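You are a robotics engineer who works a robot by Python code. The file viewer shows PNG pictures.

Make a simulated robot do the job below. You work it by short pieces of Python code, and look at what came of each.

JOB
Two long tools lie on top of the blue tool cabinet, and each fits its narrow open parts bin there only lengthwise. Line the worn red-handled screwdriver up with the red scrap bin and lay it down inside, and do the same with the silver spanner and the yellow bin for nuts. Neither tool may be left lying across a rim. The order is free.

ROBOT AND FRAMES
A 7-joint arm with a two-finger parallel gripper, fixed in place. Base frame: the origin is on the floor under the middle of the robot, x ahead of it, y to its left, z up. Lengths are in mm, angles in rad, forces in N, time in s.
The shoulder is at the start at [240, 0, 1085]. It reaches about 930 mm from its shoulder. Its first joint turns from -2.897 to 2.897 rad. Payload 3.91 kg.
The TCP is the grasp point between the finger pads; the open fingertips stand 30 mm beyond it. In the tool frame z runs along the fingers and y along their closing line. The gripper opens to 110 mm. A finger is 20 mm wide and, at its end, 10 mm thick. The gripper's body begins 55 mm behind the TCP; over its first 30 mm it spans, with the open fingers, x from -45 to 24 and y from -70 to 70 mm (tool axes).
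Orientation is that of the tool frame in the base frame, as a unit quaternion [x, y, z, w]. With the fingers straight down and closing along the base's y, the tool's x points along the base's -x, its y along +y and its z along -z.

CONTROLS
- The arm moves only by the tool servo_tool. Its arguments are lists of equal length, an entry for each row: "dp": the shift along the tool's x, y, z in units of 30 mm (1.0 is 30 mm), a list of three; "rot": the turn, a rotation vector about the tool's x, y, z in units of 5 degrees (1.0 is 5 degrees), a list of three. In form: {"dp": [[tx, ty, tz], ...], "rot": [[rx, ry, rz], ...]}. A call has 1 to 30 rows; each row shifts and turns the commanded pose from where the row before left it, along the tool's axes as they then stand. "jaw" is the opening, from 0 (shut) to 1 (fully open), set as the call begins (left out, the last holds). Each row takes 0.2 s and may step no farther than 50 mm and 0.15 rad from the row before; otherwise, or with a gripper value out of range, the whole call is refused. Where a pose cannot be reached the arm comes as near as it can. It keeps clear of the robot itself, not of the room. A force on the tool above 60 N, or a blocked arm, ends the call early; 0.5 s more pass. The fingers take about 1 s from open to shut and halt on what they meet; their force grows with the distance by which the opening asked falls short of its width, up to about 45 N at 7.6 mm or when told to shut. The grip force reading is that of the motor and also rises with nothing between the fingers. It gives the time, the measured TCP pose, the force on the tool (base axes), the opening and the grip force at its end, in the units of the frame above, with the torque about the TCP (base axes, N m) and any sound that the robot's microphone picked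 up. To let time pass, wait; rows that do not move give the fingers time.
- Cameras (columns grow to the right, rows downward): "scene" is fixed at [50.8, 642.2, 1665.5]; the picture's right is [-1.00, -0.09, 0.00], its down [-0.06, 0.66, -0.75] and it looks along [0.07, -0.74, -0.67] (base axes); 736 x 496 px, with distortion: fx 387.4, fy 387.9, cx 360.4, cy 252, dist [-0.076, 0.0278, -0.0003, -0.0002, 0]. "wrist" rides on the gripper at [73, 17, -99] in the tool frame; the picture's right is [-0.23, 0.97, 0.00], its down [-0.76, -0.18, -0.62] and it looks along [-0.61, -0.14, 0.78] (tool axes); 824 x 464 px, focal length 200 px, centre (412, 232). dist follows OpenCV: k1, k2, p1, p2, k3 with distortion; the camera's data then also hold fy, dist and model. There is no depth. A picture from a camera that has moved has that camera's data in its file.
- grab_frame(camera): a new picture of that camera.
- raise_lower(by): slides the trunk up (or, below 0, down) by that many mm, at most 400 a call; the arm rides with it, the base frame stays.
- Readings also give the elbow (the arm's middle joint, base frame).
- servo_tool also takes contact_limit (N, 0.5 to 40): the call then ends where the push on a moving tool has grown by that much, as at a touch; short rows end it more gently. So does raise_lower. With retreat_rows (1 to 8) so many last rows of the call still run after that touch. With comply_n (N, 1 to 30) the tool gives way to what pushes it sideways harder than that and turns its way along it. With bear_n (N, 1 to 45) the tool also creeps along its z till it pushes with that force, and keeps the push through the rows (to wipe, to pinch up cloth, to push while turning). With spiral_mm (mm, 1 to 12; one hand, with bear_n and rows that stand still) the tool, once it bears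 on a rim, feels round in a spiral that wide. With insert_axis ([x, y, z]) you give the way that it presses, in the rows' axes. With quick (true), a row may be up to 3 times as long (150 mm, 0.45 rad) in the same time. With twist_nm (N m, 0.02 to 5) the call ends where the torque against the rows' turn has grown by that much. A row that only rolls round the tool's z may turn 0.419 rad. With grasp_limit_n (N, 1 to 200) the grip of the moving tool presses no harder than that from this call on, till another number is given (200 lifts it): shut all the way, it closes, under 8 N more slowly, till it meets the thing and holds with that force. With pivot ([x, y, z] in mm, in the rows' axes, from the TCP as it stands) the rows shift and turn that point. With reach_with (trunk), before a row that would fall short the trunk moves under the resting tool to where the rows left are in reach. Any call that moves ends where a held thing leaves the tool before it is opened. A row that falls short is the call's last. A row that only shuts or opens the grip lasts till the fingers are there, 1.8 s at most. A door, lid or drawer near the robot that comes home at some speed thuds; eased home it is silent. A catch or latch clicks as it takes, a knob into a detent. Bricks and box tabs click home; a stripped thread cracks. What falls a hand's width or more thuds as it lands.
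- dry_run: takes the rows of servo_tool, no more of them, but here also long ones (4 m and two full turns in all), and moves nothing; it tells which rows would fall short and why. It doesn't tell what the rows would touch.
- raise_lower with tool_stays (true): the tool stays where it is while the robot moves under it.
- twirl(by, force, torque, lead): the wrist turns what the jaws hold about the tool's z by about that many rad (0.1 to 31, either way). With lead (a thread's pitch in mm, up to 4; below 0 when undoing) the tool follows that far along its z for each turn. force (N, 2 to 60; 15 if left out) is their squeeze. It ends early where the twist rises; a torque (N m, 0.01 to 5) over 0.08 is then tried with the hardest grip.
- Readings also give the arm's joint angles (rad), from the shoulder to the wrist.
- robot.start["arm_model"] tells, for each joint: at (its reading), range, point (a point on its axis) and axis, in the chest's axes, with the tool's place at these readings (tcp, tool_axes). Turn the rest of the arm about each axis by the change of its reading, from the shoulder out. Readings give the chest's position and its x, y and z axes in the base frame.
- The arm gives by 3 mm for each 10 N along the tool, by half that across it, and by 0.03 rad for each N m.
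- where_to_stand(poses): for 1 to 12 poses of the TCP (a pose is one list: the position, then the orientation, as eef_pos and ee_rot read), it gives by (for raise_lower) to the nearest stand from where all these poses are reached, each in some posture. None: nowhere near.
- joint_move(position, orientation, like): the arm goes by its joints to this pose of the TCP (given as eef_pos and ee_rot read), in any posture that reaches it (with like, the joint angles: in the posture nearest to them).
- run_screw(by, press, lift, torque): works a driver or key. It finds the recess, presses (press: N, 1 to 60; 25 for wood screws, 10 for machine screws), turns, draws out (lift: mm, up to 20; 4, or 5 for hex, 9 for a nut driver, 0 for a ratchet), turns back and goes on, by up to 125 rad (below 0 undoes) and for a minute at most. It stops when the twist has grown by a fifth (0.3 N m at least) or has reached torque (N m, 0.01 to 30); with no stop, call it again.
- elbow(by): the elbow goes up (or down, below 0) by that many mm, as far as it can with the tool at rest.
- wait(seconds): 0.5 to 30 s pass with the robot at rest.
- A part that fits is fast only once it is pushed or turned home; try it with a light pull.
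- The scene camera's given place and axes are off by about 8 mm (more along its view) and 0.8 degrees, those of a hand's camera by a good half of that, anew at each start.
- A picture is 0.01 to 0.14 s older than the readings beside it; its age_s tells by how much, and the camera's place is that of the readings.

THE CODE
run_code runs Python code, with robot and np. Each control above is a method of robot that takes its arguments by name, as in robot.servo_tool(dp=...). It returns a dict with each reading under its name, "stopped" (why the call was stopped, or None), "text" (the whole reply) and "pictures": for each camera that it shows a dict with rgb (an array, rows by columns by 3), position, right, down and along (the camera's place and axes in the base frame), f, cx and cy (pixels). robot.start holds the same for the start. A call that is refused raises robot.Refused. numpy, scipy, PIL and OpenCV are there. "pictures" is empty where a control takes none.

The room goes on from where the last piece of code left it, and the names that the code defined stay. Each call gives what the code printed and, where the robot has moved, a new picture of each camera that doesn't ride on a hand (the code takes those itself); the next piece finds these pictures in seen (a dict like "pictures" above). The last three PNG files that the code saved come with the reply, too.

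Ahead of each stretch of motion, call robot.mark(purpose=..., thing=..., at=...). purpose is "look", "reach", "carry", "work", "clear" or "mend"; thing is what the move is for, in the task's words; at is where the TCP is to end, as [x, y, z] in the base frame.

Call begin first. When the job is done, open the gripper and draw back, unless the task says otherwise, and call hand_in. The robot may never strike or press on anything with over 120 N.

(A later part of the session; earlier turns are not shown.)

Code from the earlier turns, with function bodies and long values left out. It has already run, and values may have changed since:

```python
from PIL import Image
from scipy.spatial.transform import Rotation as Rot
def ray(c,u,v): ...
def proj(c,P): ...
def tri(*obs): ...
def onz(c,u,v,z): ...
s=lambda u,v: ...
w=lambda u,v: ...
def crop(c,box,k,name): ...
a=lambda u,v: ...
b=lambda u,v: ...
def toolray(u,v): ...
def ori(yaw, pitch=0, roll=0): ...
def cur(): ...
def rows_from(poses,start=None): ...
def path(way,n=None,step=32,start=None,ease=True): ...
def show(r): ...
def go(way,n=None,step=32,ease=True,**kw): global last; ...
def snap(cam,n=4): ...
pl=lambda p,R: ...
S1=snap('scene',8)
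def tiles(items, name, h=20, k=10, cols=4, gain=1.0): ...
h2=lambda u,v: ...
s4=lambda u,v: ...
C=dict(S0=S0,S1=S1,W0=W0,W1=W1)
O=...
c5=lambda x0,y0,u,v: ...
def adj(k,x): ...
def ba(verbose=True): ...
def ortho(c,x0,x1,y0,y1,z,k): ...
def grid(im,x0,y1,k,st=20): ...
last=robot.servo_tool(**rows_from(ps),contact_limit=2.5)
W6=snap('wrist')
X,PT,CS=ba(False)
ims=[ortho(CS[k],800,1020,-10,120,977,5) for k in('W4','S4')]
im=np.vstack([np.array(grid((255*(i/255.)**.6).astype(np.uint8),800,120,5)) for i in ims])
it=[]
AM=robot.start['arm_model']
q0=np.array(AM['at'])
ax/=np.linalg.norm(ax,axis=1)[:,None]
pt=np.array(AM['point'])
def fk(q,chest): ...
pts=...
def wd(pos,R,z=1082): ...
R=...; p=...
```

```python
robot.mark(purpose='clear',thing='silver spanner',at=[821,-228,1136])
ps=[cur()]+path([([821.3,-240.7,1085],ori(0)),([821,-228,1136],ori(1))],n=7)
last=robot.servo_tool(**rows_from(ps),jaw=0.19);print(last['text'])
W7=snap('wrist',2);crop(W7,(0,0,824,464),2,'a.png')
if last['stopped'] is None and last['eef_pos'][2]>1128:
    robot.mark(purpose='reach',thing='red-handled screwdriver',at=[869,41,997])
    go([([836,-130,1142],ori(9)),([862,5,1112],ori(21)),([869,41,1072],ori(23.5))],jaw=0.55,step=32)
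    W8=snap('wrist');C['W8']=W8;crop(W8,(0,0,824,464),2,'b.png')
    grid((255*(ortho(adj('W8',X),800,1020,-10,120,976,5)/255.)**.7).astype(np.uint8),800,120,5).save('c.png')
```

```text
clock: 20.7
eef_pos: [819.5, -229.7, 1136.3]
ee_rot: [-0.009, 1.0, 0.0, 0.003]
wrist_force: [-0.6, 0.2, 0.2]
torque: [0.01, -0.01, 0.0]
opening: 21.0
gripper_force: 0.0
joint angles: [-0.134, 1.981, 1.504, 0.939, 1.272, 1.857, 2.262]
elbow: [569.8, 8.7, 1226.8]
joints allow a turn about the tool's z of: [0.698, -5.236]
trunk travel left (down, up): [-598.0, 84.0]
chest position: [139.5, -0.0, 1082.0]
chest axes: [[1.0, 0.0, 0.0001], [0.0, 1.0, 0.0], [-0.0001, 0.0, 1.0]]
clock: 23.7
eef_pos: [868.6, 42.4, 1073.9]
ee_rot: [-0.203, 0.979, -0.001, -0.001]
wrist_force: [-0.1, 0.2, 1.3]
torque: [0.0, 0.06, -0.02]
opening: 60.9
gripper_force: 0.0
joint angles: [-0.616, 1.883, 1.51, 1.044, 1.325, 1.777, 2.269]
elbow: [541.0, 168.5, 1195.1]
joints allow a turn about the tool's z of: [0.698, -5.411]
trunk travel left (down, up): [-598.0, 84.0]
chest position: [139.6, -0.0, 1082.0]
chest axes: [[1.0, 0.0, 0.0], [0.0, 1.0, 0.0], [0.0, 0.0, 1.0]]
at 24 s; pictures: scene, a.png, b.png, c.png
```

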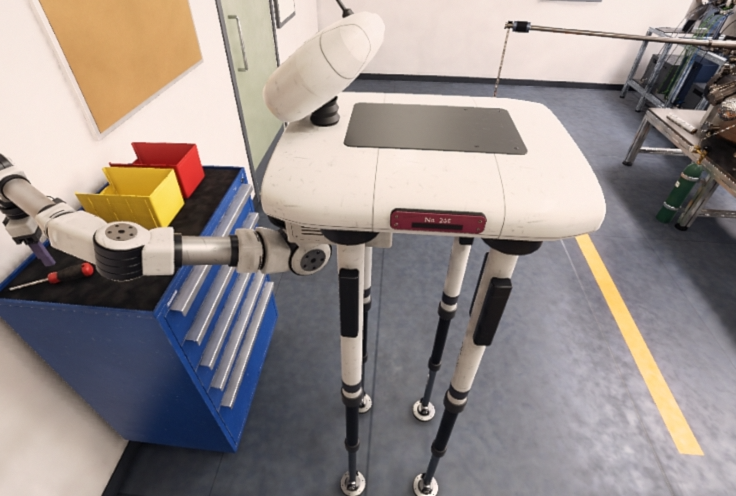

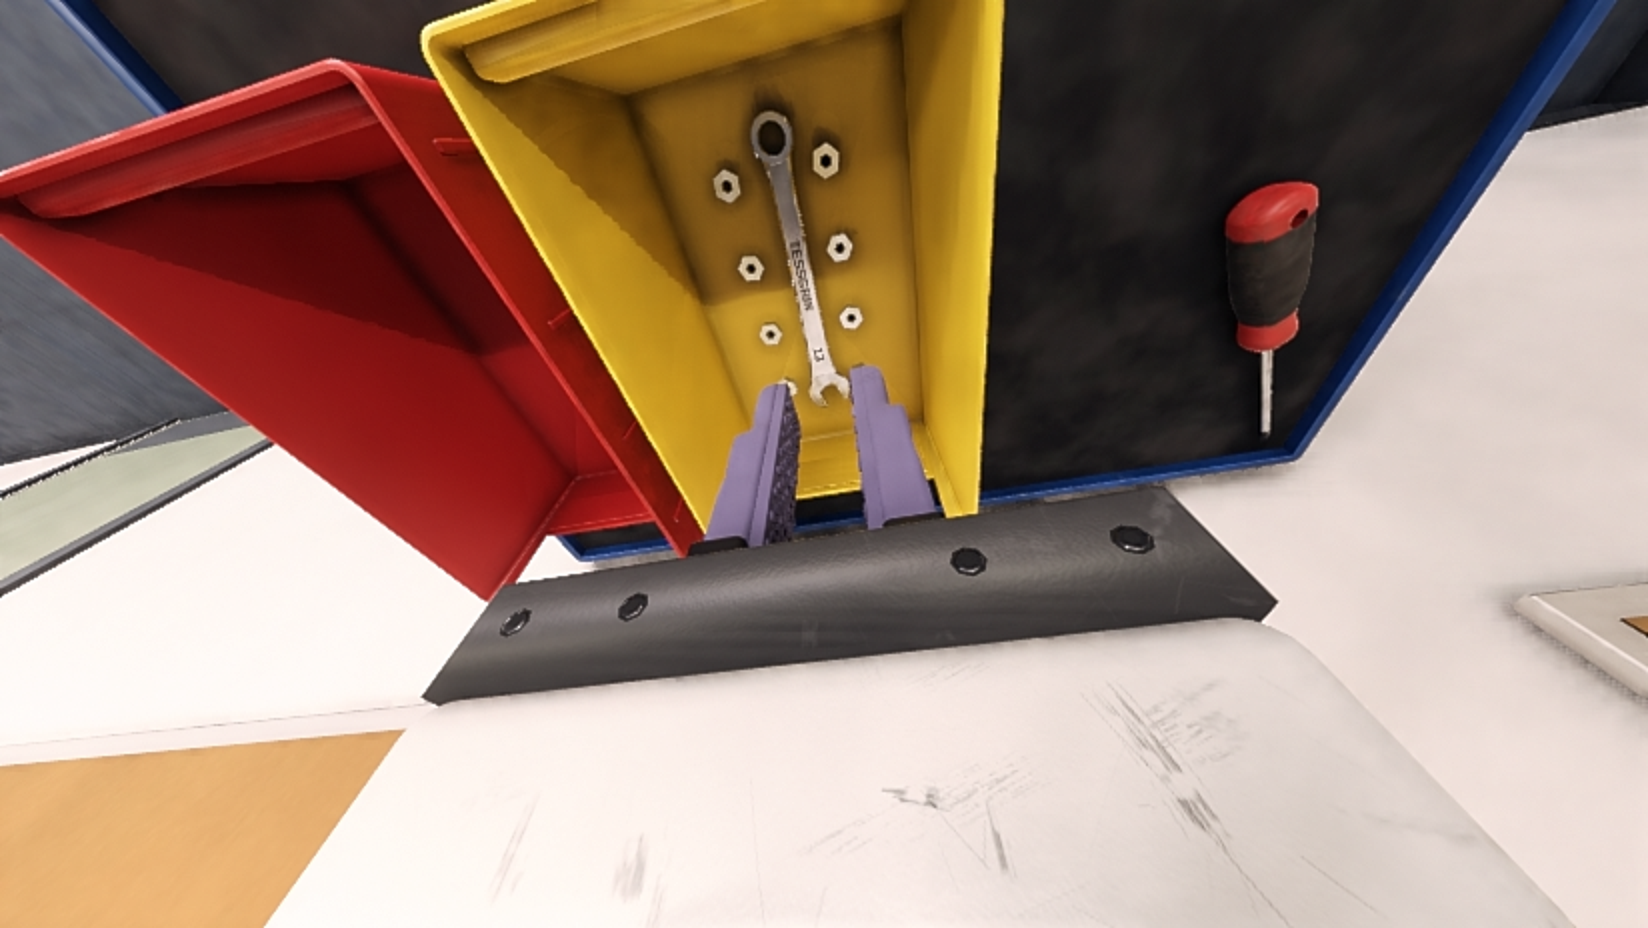

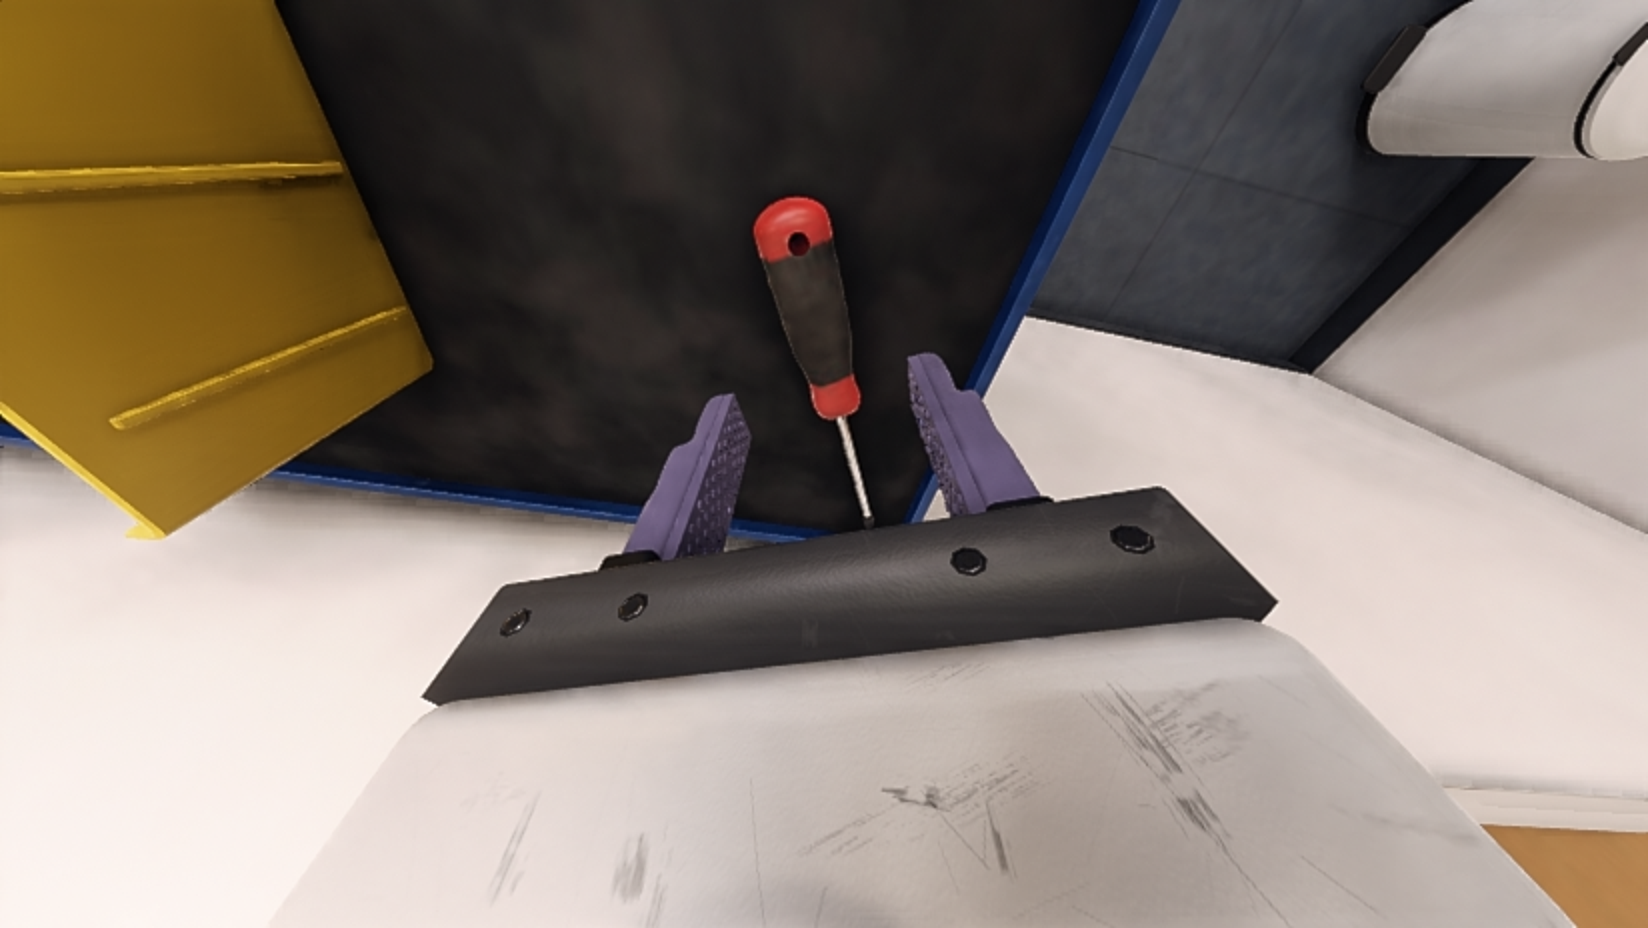

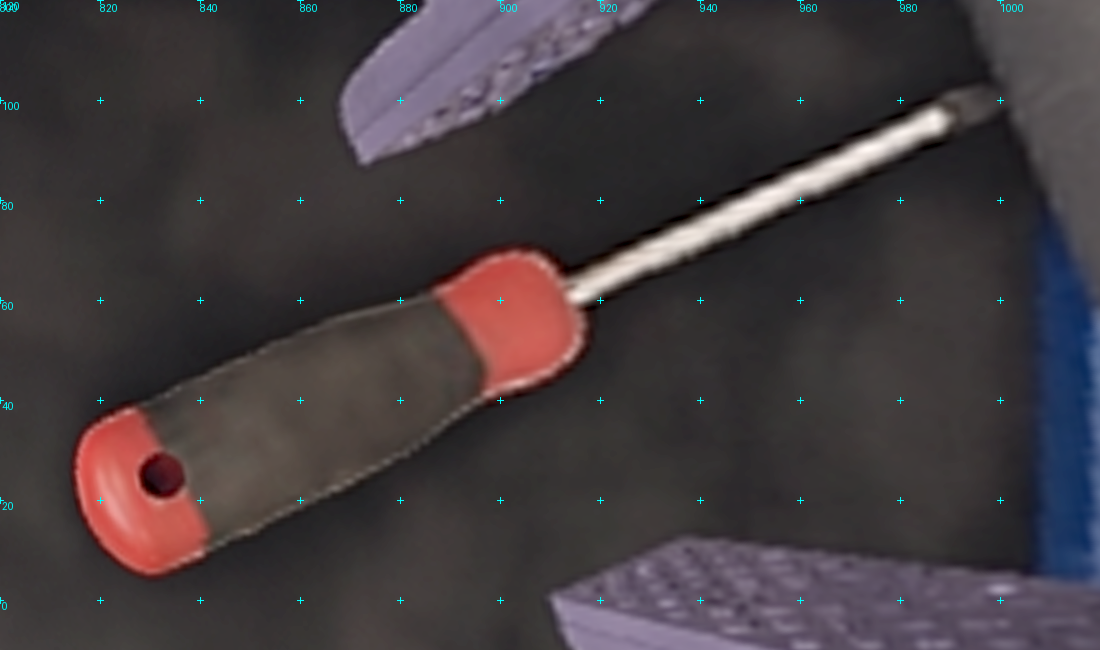

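```python
C['W7']=W7
for k in C: CS[k]=adj(k,X)
print('shaft end',tri((CS['W8'],*h2(868,516)),(CS['W7'],*h2(1266,432)),(CS['W4'],*h2(1305,414))))
print('tip',tri((CS['W8'],*h2(870.5,529)),(CS['W7'],*h2(1265,440)),(CS['W4'],*h2(1304,422))))
print('neck',tri((CS['W8'],*h2(841,417)),(CS['W7'],*h2(1268,350)),(CS['W4'],*h2(1308,326))))
robot.mark(purpose='reach',thing='red-handled screwdriver',at=[867,41,996])
go([([867,41,996],ori(24.1))],n=6)
if last['stopped'] is None and np.linalg.norm(np.array(last['eef_pos'])-[867,41,996])<4:
    last=robot.servo_tool(dp=[[0,0,0]],rot=[[0,0,0]],jaw=0.0);print(last['text'])
W9=snap('wrist');C['W9']=W9;crop(W9,(0,0,824,464),2,'a.png')
```

```text
shaft end (array([1001. ,  101.6,  963.5]), [0.2, 0.6, 0.8])
tip (array([1011.8,  106.5,  962.7]), [2.0, 1.5, 0.5])
neck (array([918.5,  62.8, 969.6]), [0.7, 0.2, 0.5])
clock: 25.4
eef_pos: [865.4, 40.9, 996.4]
ee_rot: [-0.212, 0.977, 0.004, 0.001]
wrist_force: [0.2, -0.8, -0.5]
torque: [-0.01, 0.0, 0.0]
opening: 60.9
gripper_force: 0.1
joint angles: [-0.661, 1.787, 1.562, 1.173, 1.381, 1.667, 2.196]
elbow: [540.1, 188.7, 1161.2]
joints allow a turn about the tool's z of: [0.698, -5.411]
trunk travel left (down, up): [-598.0, 84.0]
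chest position: [139.6, -0.0, 1082.0]
chest axes: [[1.0, 0.0, 0.0], [0.0, 1.0, 0.0], [0.0, 0.0, 1.0]]
clock: 26.4
eef_pos: [865.5, 40.5, 996.4]
ee_rot: [-0.212, 0.977, 0.004, 0.001]
wrist_force: [-0.5, 0.4, -0.1]
mean force: [-0.12, -0.07, -0.07]
torque: [0.02, 0.0, -0.01]
opening: 32.8
gripper_force: 45.1
joint angles: [-0.661, 1.787, 1.562, 1.173, 1.381, 1.667, 2.194]
elbow: [540.1, 188.7, 1161.2]
joints allow a turn about the tool's z of: [0.698, -5.411]
trunk travel left (down, up): [-598.0, 84.0]
chest position: [139.6, -0.0, 1082.0]
chest axes: [[1.0, 0.0, 0.0], [0.0, 1.0, 0.0], [0.0, 0.0, 1.0]]
at 26 s; pictures: scene, a.png
```

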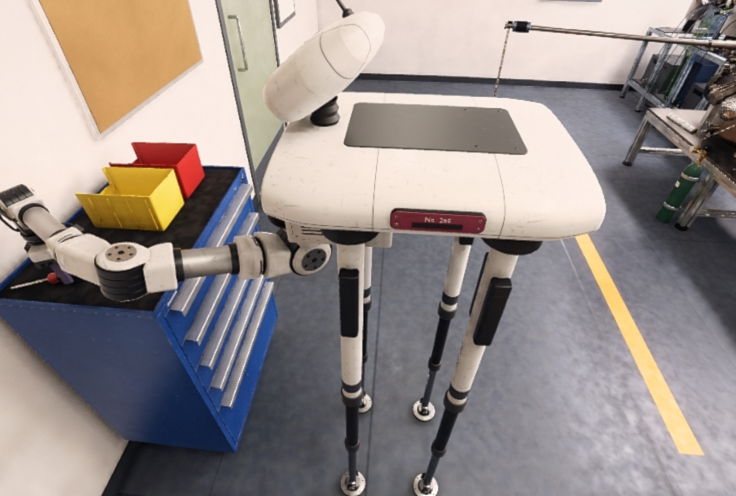

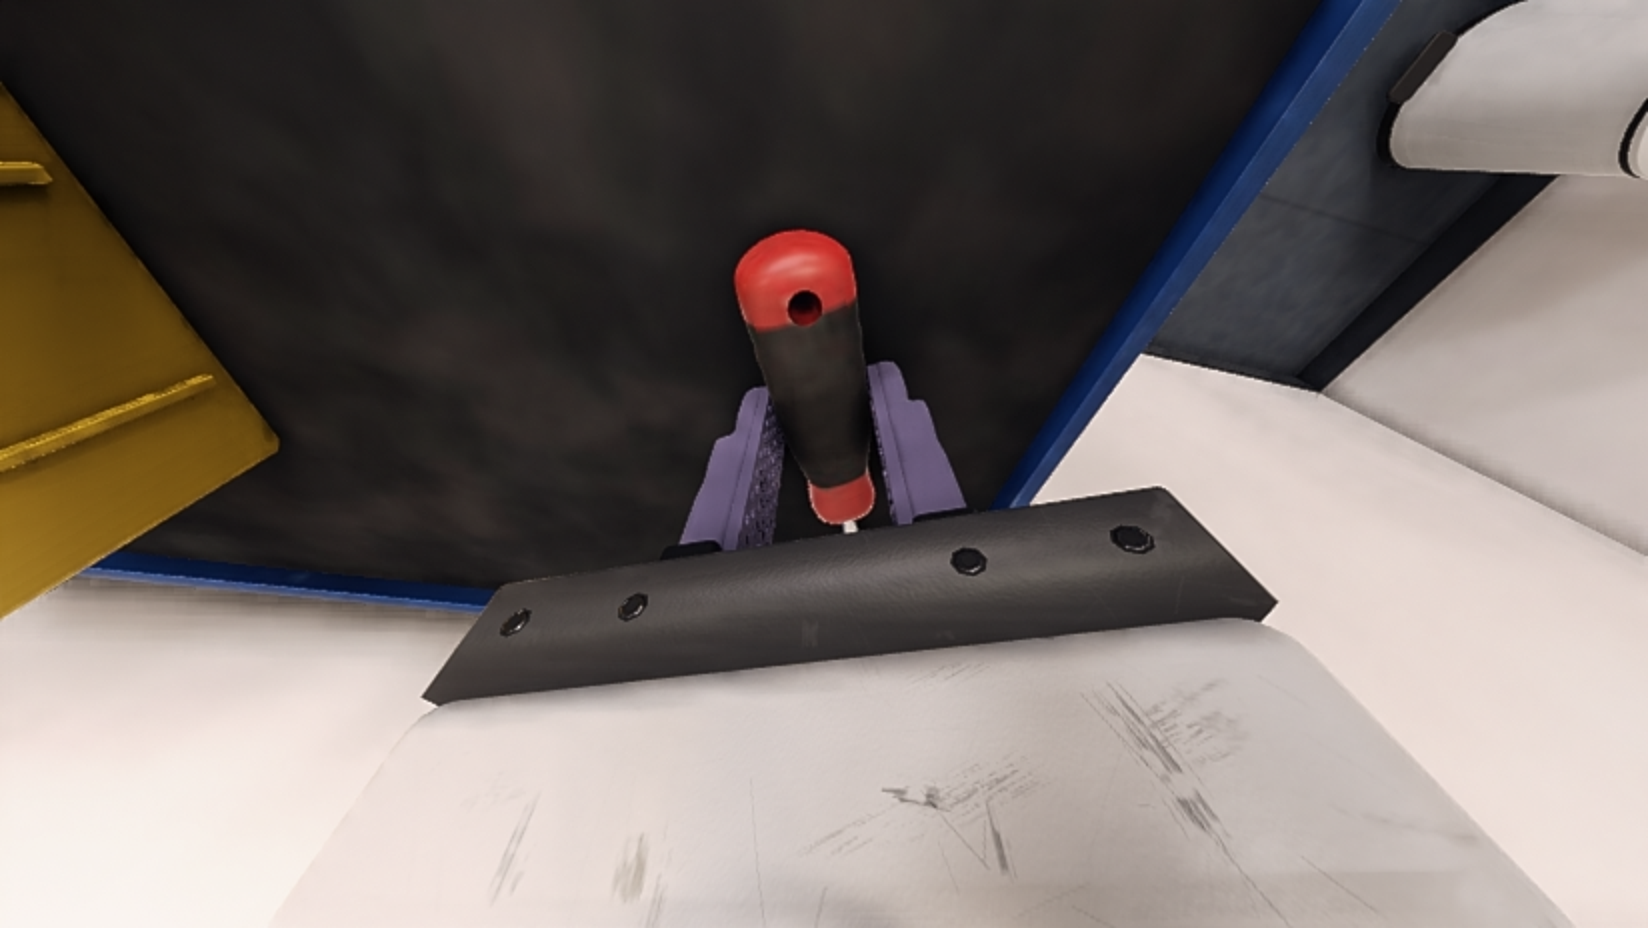

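```python
for k in C: CS[k]=adj(k,X)
it=[('tip '+k,C[k],*proj(CS[k],[1011.8,106.5,962.7])[0]) for k in('W4','W7','W8','W5')]
for n,P in dict(yfarL=[932,-171,963.5],ynearR=[712.5,-307,963.5],rfarR=[932,-477,963.5],ytopwall=[935,-190,1020]).items():
    it+=[(n+k,C[k],*proj(CS[k],P)[0]) for k in('W4','W7')]
tiles(it,'a.png',h=18,k=11,cols=4,gain=1.8)
print('yBLb',tri((CS['W8'],*h2(433,368)),(CS['W9'],*h2(279,449))),onz(CS['W8'],*h2(433,368),960),onz(CS['W9'],*h2(279,449),960))
print('yBLt',tri((CS['W8'],*h2(165,536)),(CS['S0'],*s4(302,532)),(CS['W1'],*h2(405,729))),onz(CS['W8'],*h2(165,536),1080))
print('hole',tri((CS['W8'],*h2(798.5,243.5)),(CS['W9'],*h2(804,308)),(CS['W4'],*h2(1345,185))))
print('butt',onz(CS['W8'],*h2(791,196.5),978),onz(CS['W9'],*h2(793,230),978))
crop(S1,(85,135,210,215),10,'b.png')
crop(W7,(190,0,520,280),4,'c.png')
```

```text
yBLb (array([ 933.6, -165.1,  963. ]), [0.4, 0.4]) [ 935.2 -168.1  960. ] [ 936.9 -169.2  960. ]
yBLt (array([ 950.9, -183.6, 1072.6]), [0.4, 1.2, 1.2]) [ 940.  -167.9 1080. ]
hole (array([830.3,  26.7, 987. ]), [1.5, 1.6, 0.1])
butt [815.8  19.6 978. ] [815.   22.5 978. ]
at 26 s; pictures: a.png, b.png, c.png
```

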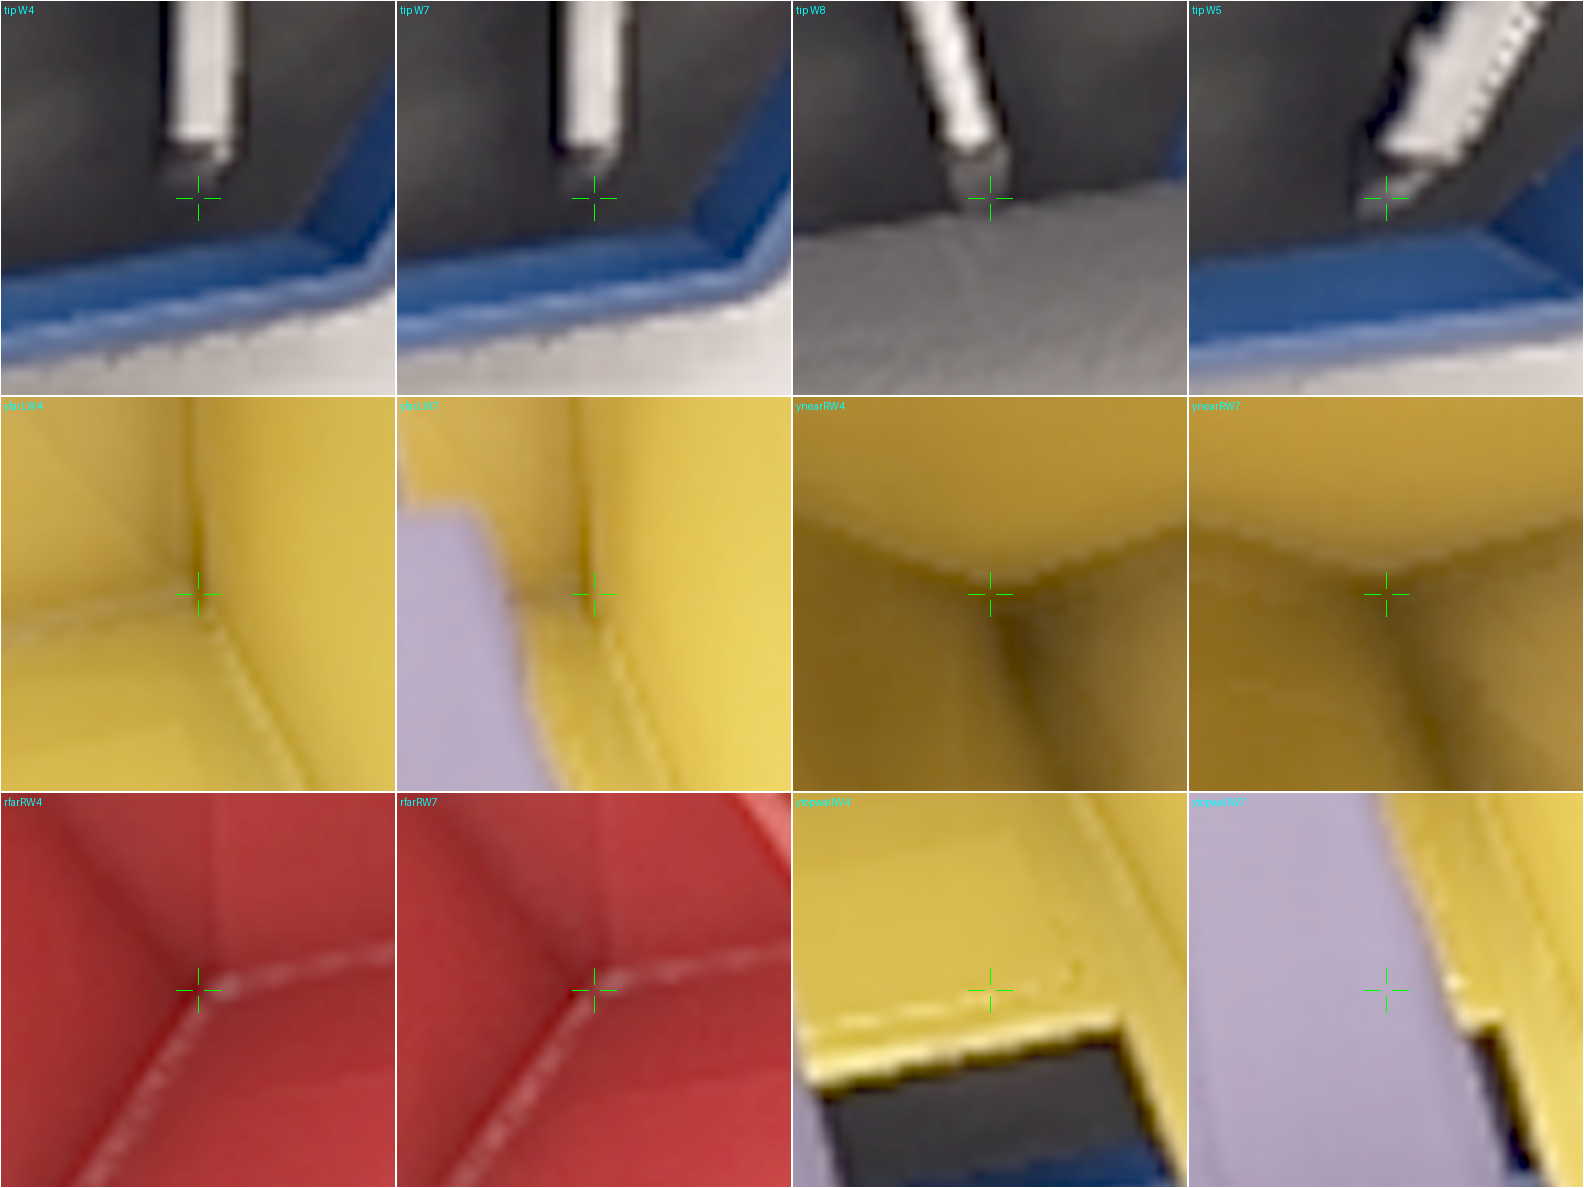

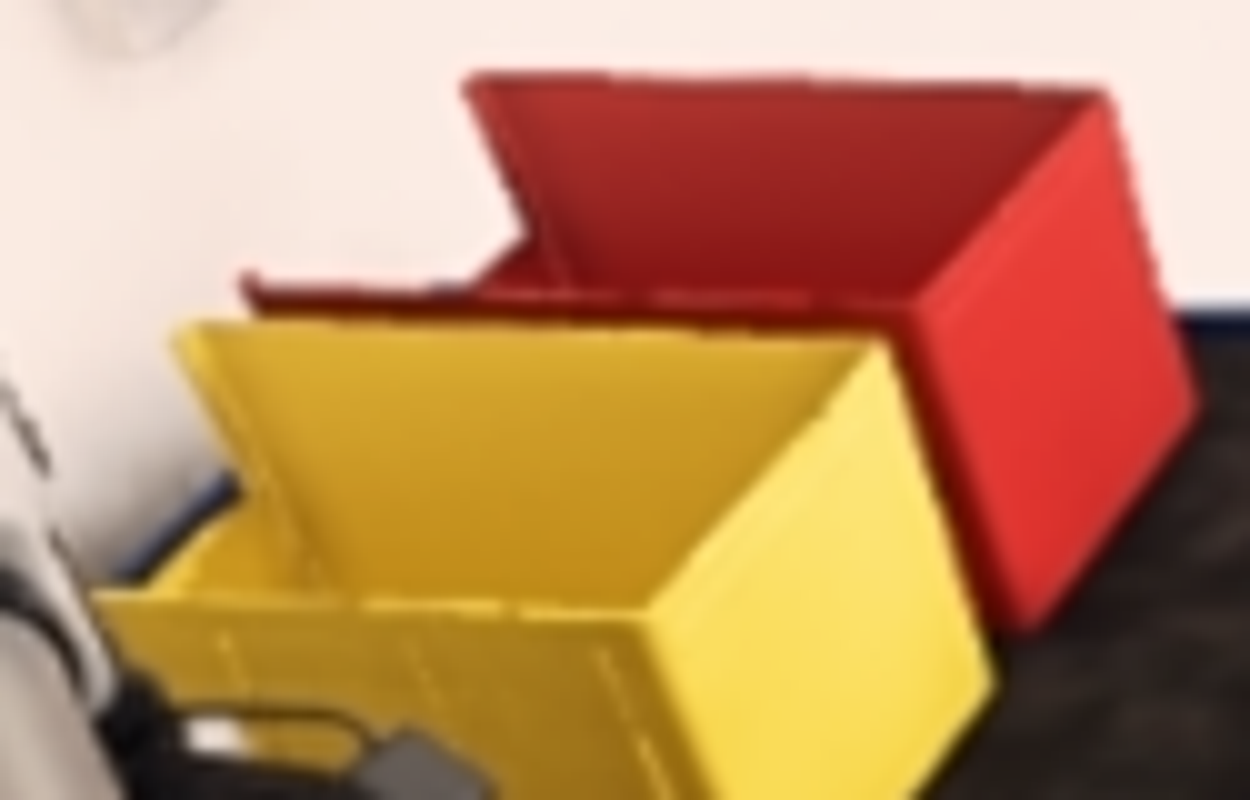

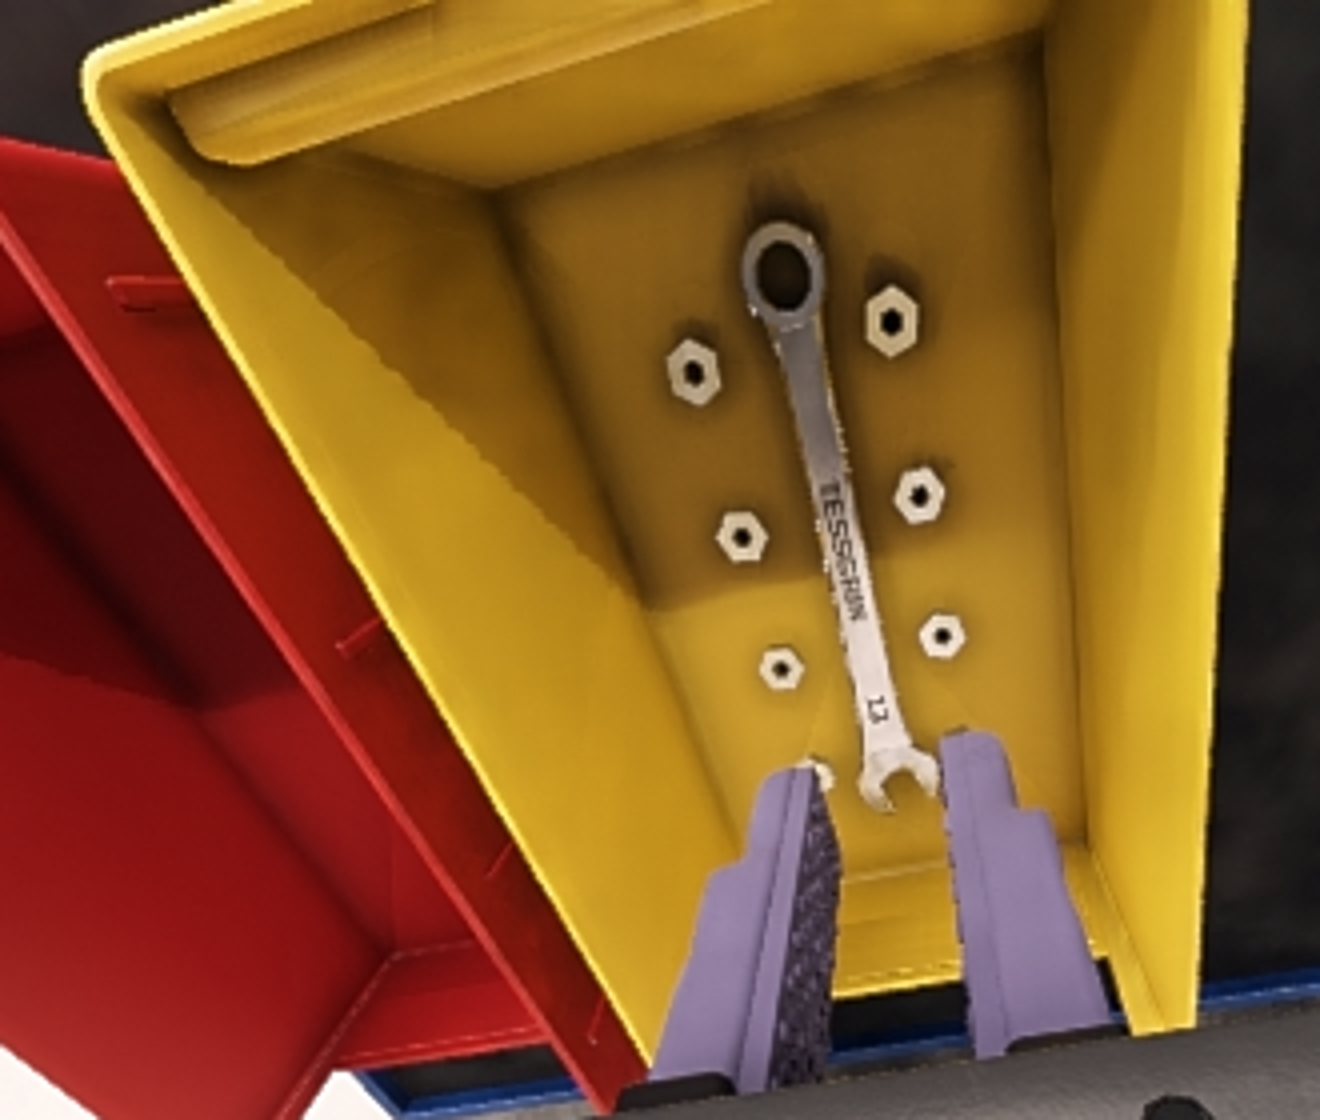

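```python
p,R=C['W9']['tcp']
bt=R.inv().apply(onz(CS['W9'],*h2(793,230),978)-p);hl=R.inv().apply(onz(CS['W9'],*h2(804,308),989)-p);sh=R.inv().apply(onz(CS['W9'],*h2(850,527),969.5)-p)
print(bt,hl,sh,np.degrees(np.arctan2(sh[1]-bt[1],bt[0]-sh[0])))
robot.mark(purpose='carry',thing='red-handled screwdriver into the red scrap bin',at=[769,-411,1000])
last=robot.raise_lower(by=75);print(last['text'])
way=[([850,5,1125],ori(20,2)),([815,-120,1156],ori(11,5)),([790,-300,1156],ori(4,7)),([780,-411,1142],ori(2,7))]
dr=robot.dry_run(**rows_from(path(way,step=31)))['text'];print(dr)
Wl=snap('wrist',1)
red=lambda c:(c['rgb'][100:275,350:460,0].astype(int)-c['rgb'][100:275,350:460,1]>70)
iou=(red(Wl)&red(W9)).sum()/(red(Wl)|red(W9)).sum();print('iou',iou)
if last['stopped'] is None and 'every row' in dr and iou>0.85:
    go(way,step=31)
W10=snap('wrist');S10=snap('scene',6);C['W10']=W10;C['S10']=S10
crop(W10,(0,0,824,464),2,'a.png');crop(S10,(60,40,300,260),5,'b.png')
```

```text
[53.48555763  4.41390629 18.23794275] [37.57262004  3.63934046  7.28995368] [-66.11663849  -2.22602968  27.12590841] -3.177618693796202
clock: 27.9
eef_pos: [867.1, 41.1, 1070.1]
ee_rot: [-0.212, 0.977, 0.004, 0.001]
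wrist_force: [-0.7, 0.6, -0.1]
torque: [0.0, 0.05, -0.01]
opening: 32.8
gripper_force: 44.8
joint angles: [-0.66, 1.798, 1.58, 1.171, 1.363, 1.655, 2.197]
elbow: [539.0, 189.7, 1240.1]
trunk travel left (down, up): [-673.0, 9.0]
chest position: [141.0, -0.1, 1158.3]
chest axes: [[1.0, 0.0, -0.0005], [0.0, 1.0, 0.0], [0.0005, 0.0, 1.0]]
every row is in reach
iou 0.9876256767208044
clock: 32.6
eef_pos: [777.3, -408.9, 1143.0]
ee_rot: [-0.016, 0.998, -0.001, 0.062]
wrist_force: [-0.3, -0.2, -1.1]
torque: [-0.01, 0.05, 0.01]
opening: 32.8
gripper_force: 44.9
joint angles: [0.218, 1.897, 1.611, 0.878, 1.405, 1.693, 2.012]
elbow: [563.3, -107.7, 1272.8]
joints allow a turn about the tool's z of: [0.873, -5.061]
trunk travel left (down, up): [-673.0, 9.0]
chest position: [140.6, -0.1, 1158.4]
chest axes: [[1.0, 0.0, -0.0001], [0.0, 1.0, 0.0], [0.0001, 0.0, 1.0]]
at 33 s; pictures: scene, a.png, b.png
```

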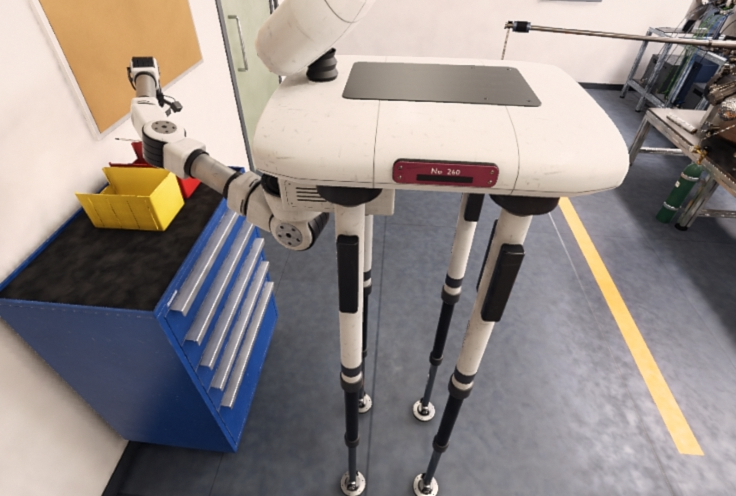

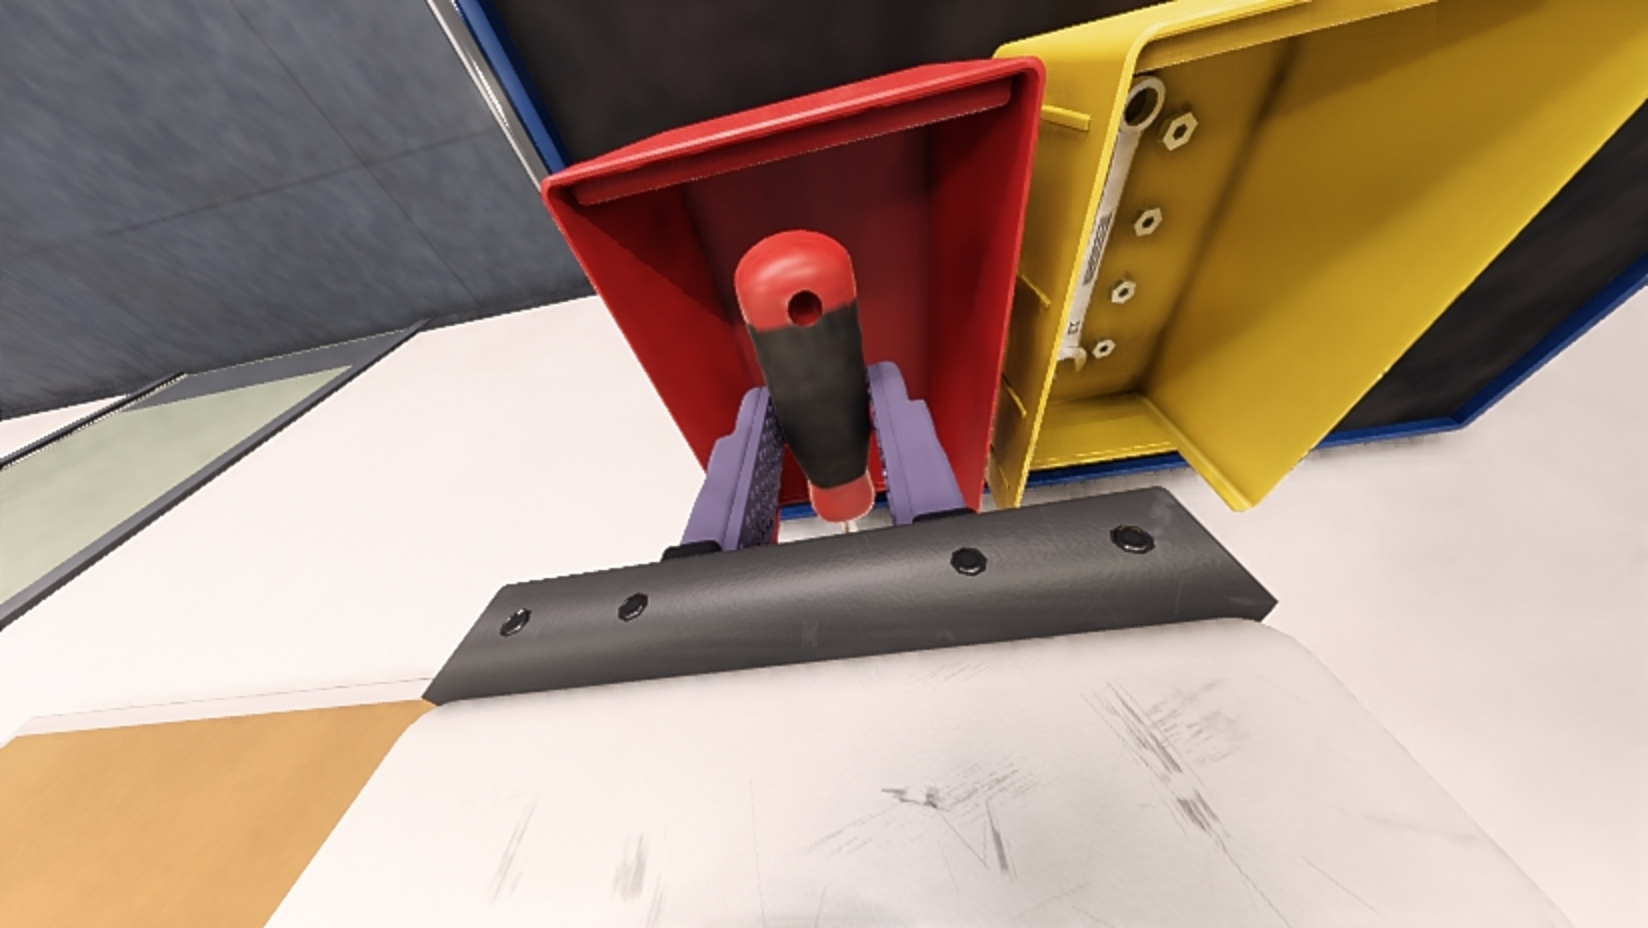

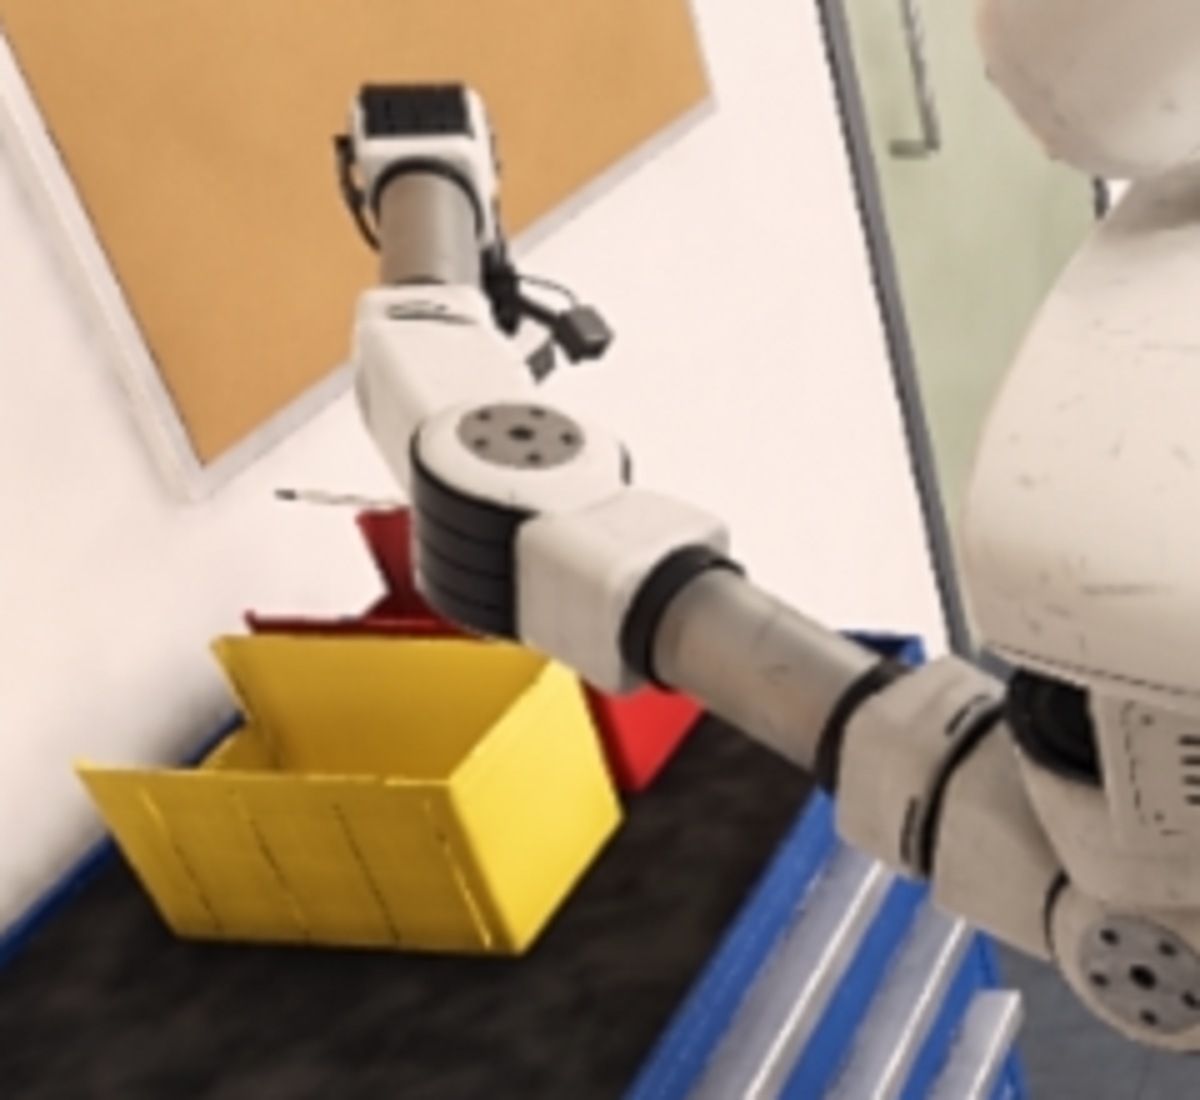

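```python
for k in C: CS[k]=adj(k,X)
g=lambda im:(255*(im/255.)**.65).astype(np.uint8)
Image.fromarray(np.hstack([np.array(grid(g(ortho(CS[k],680,960,-510,-290,1080,3)),680,-290,3)) for k in('W10','W4')])).save('a.png')
print('lip right end',tri((CS['W10'],*h2(583,206)),(CS['W4'],*h2(110,229)),(CS['W7'],*h2(58,217))))
print('wall top y',tri((CS['W10'],*h2(1177,451)),(CS['W4'],*h2(966,469)),(CS['W7'],*h2(934,478)),(CS['S1'],85+243/10-.45,135+497/10-.45)))
print('yfarL',tri((CS['W10'],*h2(1141,394)),(CS['W4'],*h2(949,410))),onz(CS['W10'],*h2(1141,394),963.5))
print('nuts',[onz(CS['W10'],*h2(*uv),968.5).tolist() for uv in((1180,131),(1147,222),(1123,292),(1103,348))])
TIP=np.array([-159.3,-7.4,35.]);BT=np.array([53.5,4.4,18.5])
p,R=cur();print('tip',p+R.apply(TIP),'butt',p+R.apply(BT))
tiles([('tip',S10,*proj(CS['S10'],p+R.apply(TIP))[0]),('rBR',S10,*proj(CS['S10'],[938,-484,1080])[0]),('rBL',S10,*proj(CS['S10'],[938,-338,1080])[0])],'b.png',h=14,k=15,cols=3)
```

```text
lip right end (array([ 716.6, -478.9, 1068.9]), [0.3, 0.6, 0.7])
wall top y (array([ 877.6, -206.3, 1082.6]), [24.0, 16.9, 19.0, 20.0])
yfarL (array([ 931.1, -171.4,  966.7]), [1.5, 1.5]) [ 935.9 -168.6  963.5]
nuts [[756.6, -215.4, 968.5], [798.3, -216.2, 968.5], [839.7, -216.0, 968.5], [880.9, -216.4, 968.5]]
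tip [ 939.86124637 -411.18999495 1128.00509746] butt [ 726.38845941 -406.21751326 1118.00641483]
at 33 s; pictures: a.png, b.png
```

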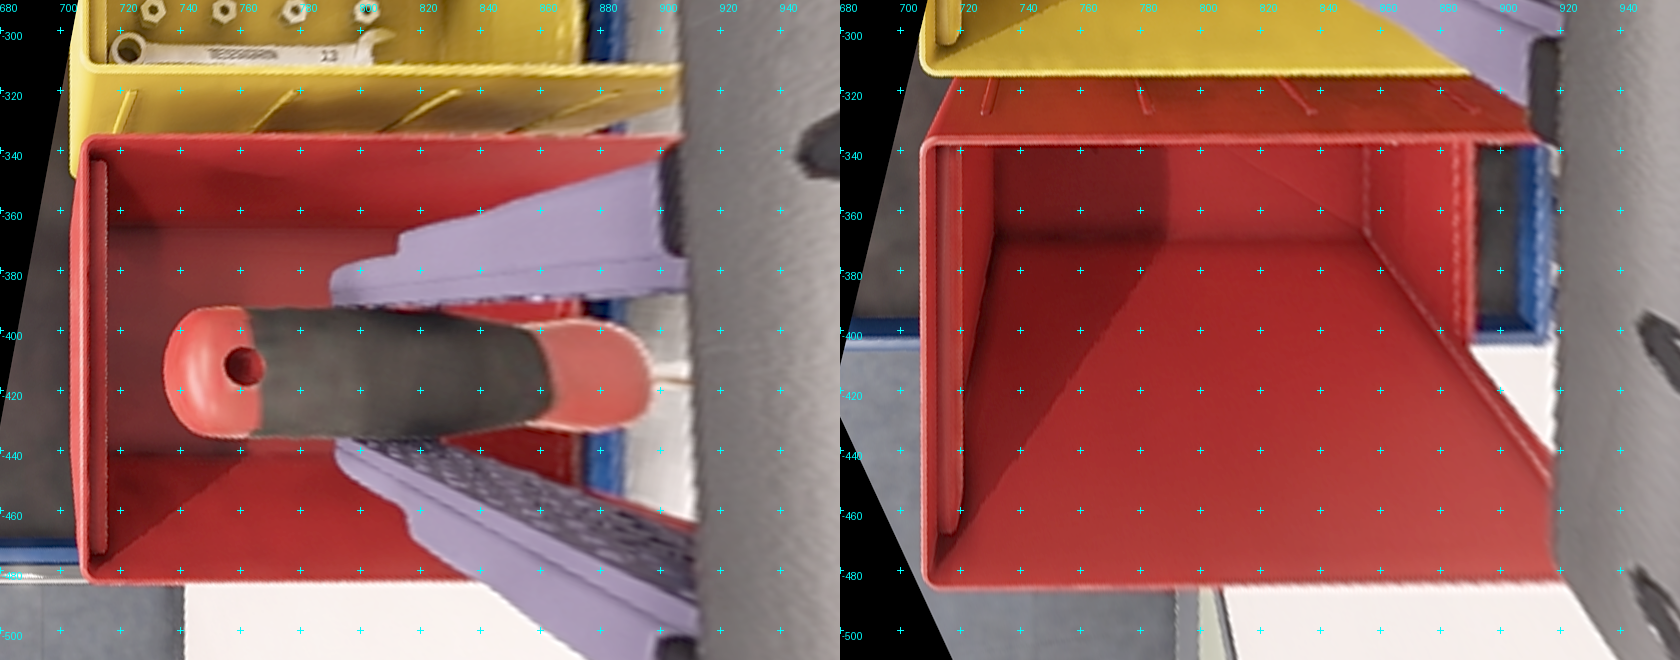

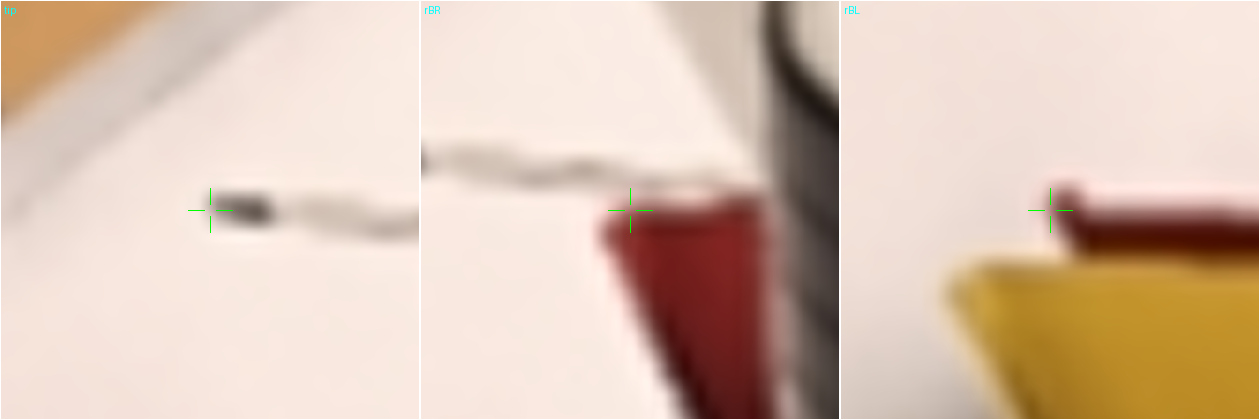

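```python
way=[([778,-410,1092],ori(2.2,4.8)),([774.5,-410,1072],ori(2.2,3.8)),([768.8,-410,1058],ori(2.2,2.8))]
ps=path(way,n=8)
for p,R in ps: print(p.round(1),(p+R.apply(BT)).round(1),(p+R.apply(TIP)).round(1))
dr=robot.dry_run(**rows_from(ps+[(np.array([768.8,-410,1030]),ori(2.2,1)),(np.array([768.8,-410,998]),ori(2.2,0))]))['text'];print(dr)
robot.mark(purpose='carry',thing='red-handled screwdriver into the red scrap bin',at=[769,-410,1000])
if 'every row' in dr: go(way,n=8)
W11=snap('wrist');C['W11']=W11;CS['W11']=adj('W11',X);S11=snap('scene',6)
p,R=cur();print('tip',p+R.apply(TIP),'butt',p+R.apply(BT),'lens',CS['W11']['position'])
crop(W11,(0,0,824,464),2,'a.png');crop(S11,(80,80,230,230),7,'b.png')
grid(g(ortho(CS['W11'],680,960,-510,-290,1080,4)),680,-290,4).save('c.png')
```

```text
[ 777.5 -409.1 1136.4] [ 726.5 -406.5 1111.7] [ 940.  -411.3 1120.6]
[ 777.8 -409.5 1126.1] [ 726.5 -406.9 1101.8] [ 940.1 -411.4 1109. ]
[ 777.9 -409.8 1113.5] [ 726.5 -407.2 1089.7] [ 940.1 -411.4 1094.7]
[ 778.  -410.  1099.7] [ 726.2 -407.5 1076.5] [ 940.  -411.3 1079.2]
[ 777.6 -410.  1086. ] [ 725.5 -407.6 1063.3] [ 939.3 -411.2 1063.6]
[ 774.9 -410.  1073.6] [ 722.6 -407.6 1051.5] [ 936.4 -411.2 1049.4]
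[ 771.7 -410.  1064. ] [ 719.2 -407.6 1042.5] [ 932.9 -411.2 1038. ]
[ 768.8 -410.  1058. ] [ 716.1 -407.6 1036.9] [ 929.8 -411.2 1030.8]
every row is in reach
clock: 34.7
eef_pos: [768.6, -411.0, 1059.7]
ee_rot: [-0.019, 1.0, 0.0, 0.025]
wrist_force: [-0.4, 0.0, -0.8]
torque: [-0.02, 0.04, 0.01]
opening: 32.8
gripper_force: 45.5
joint angles: [0.183, 1.784, 1.635, 0.965, 1.407, 1.62, 1.958]
elbow: [580.4, -98.9, 1233.0]
joints allow a turn about the tool's z of: [1.047, -5.061]
trunk travel left (down, up): [-673.0, 9.0]
chest position: [140.6, -0.2, 1158.4]
chest axes: [[1.0, 0.0, -0.0001], [0.0, 1.0, 0.0001], [0.0001, -0.0001, 1.0]]
tip [ 929.61536905 -412.31400799 1032.70788423] butt [ 715.96245162 -408.61661342 1038.54656129] lens [ 695.27747297 -398.87877601 1153.28603397]
at 35 s; pictures: scene, a.png, b.png, c.png
```

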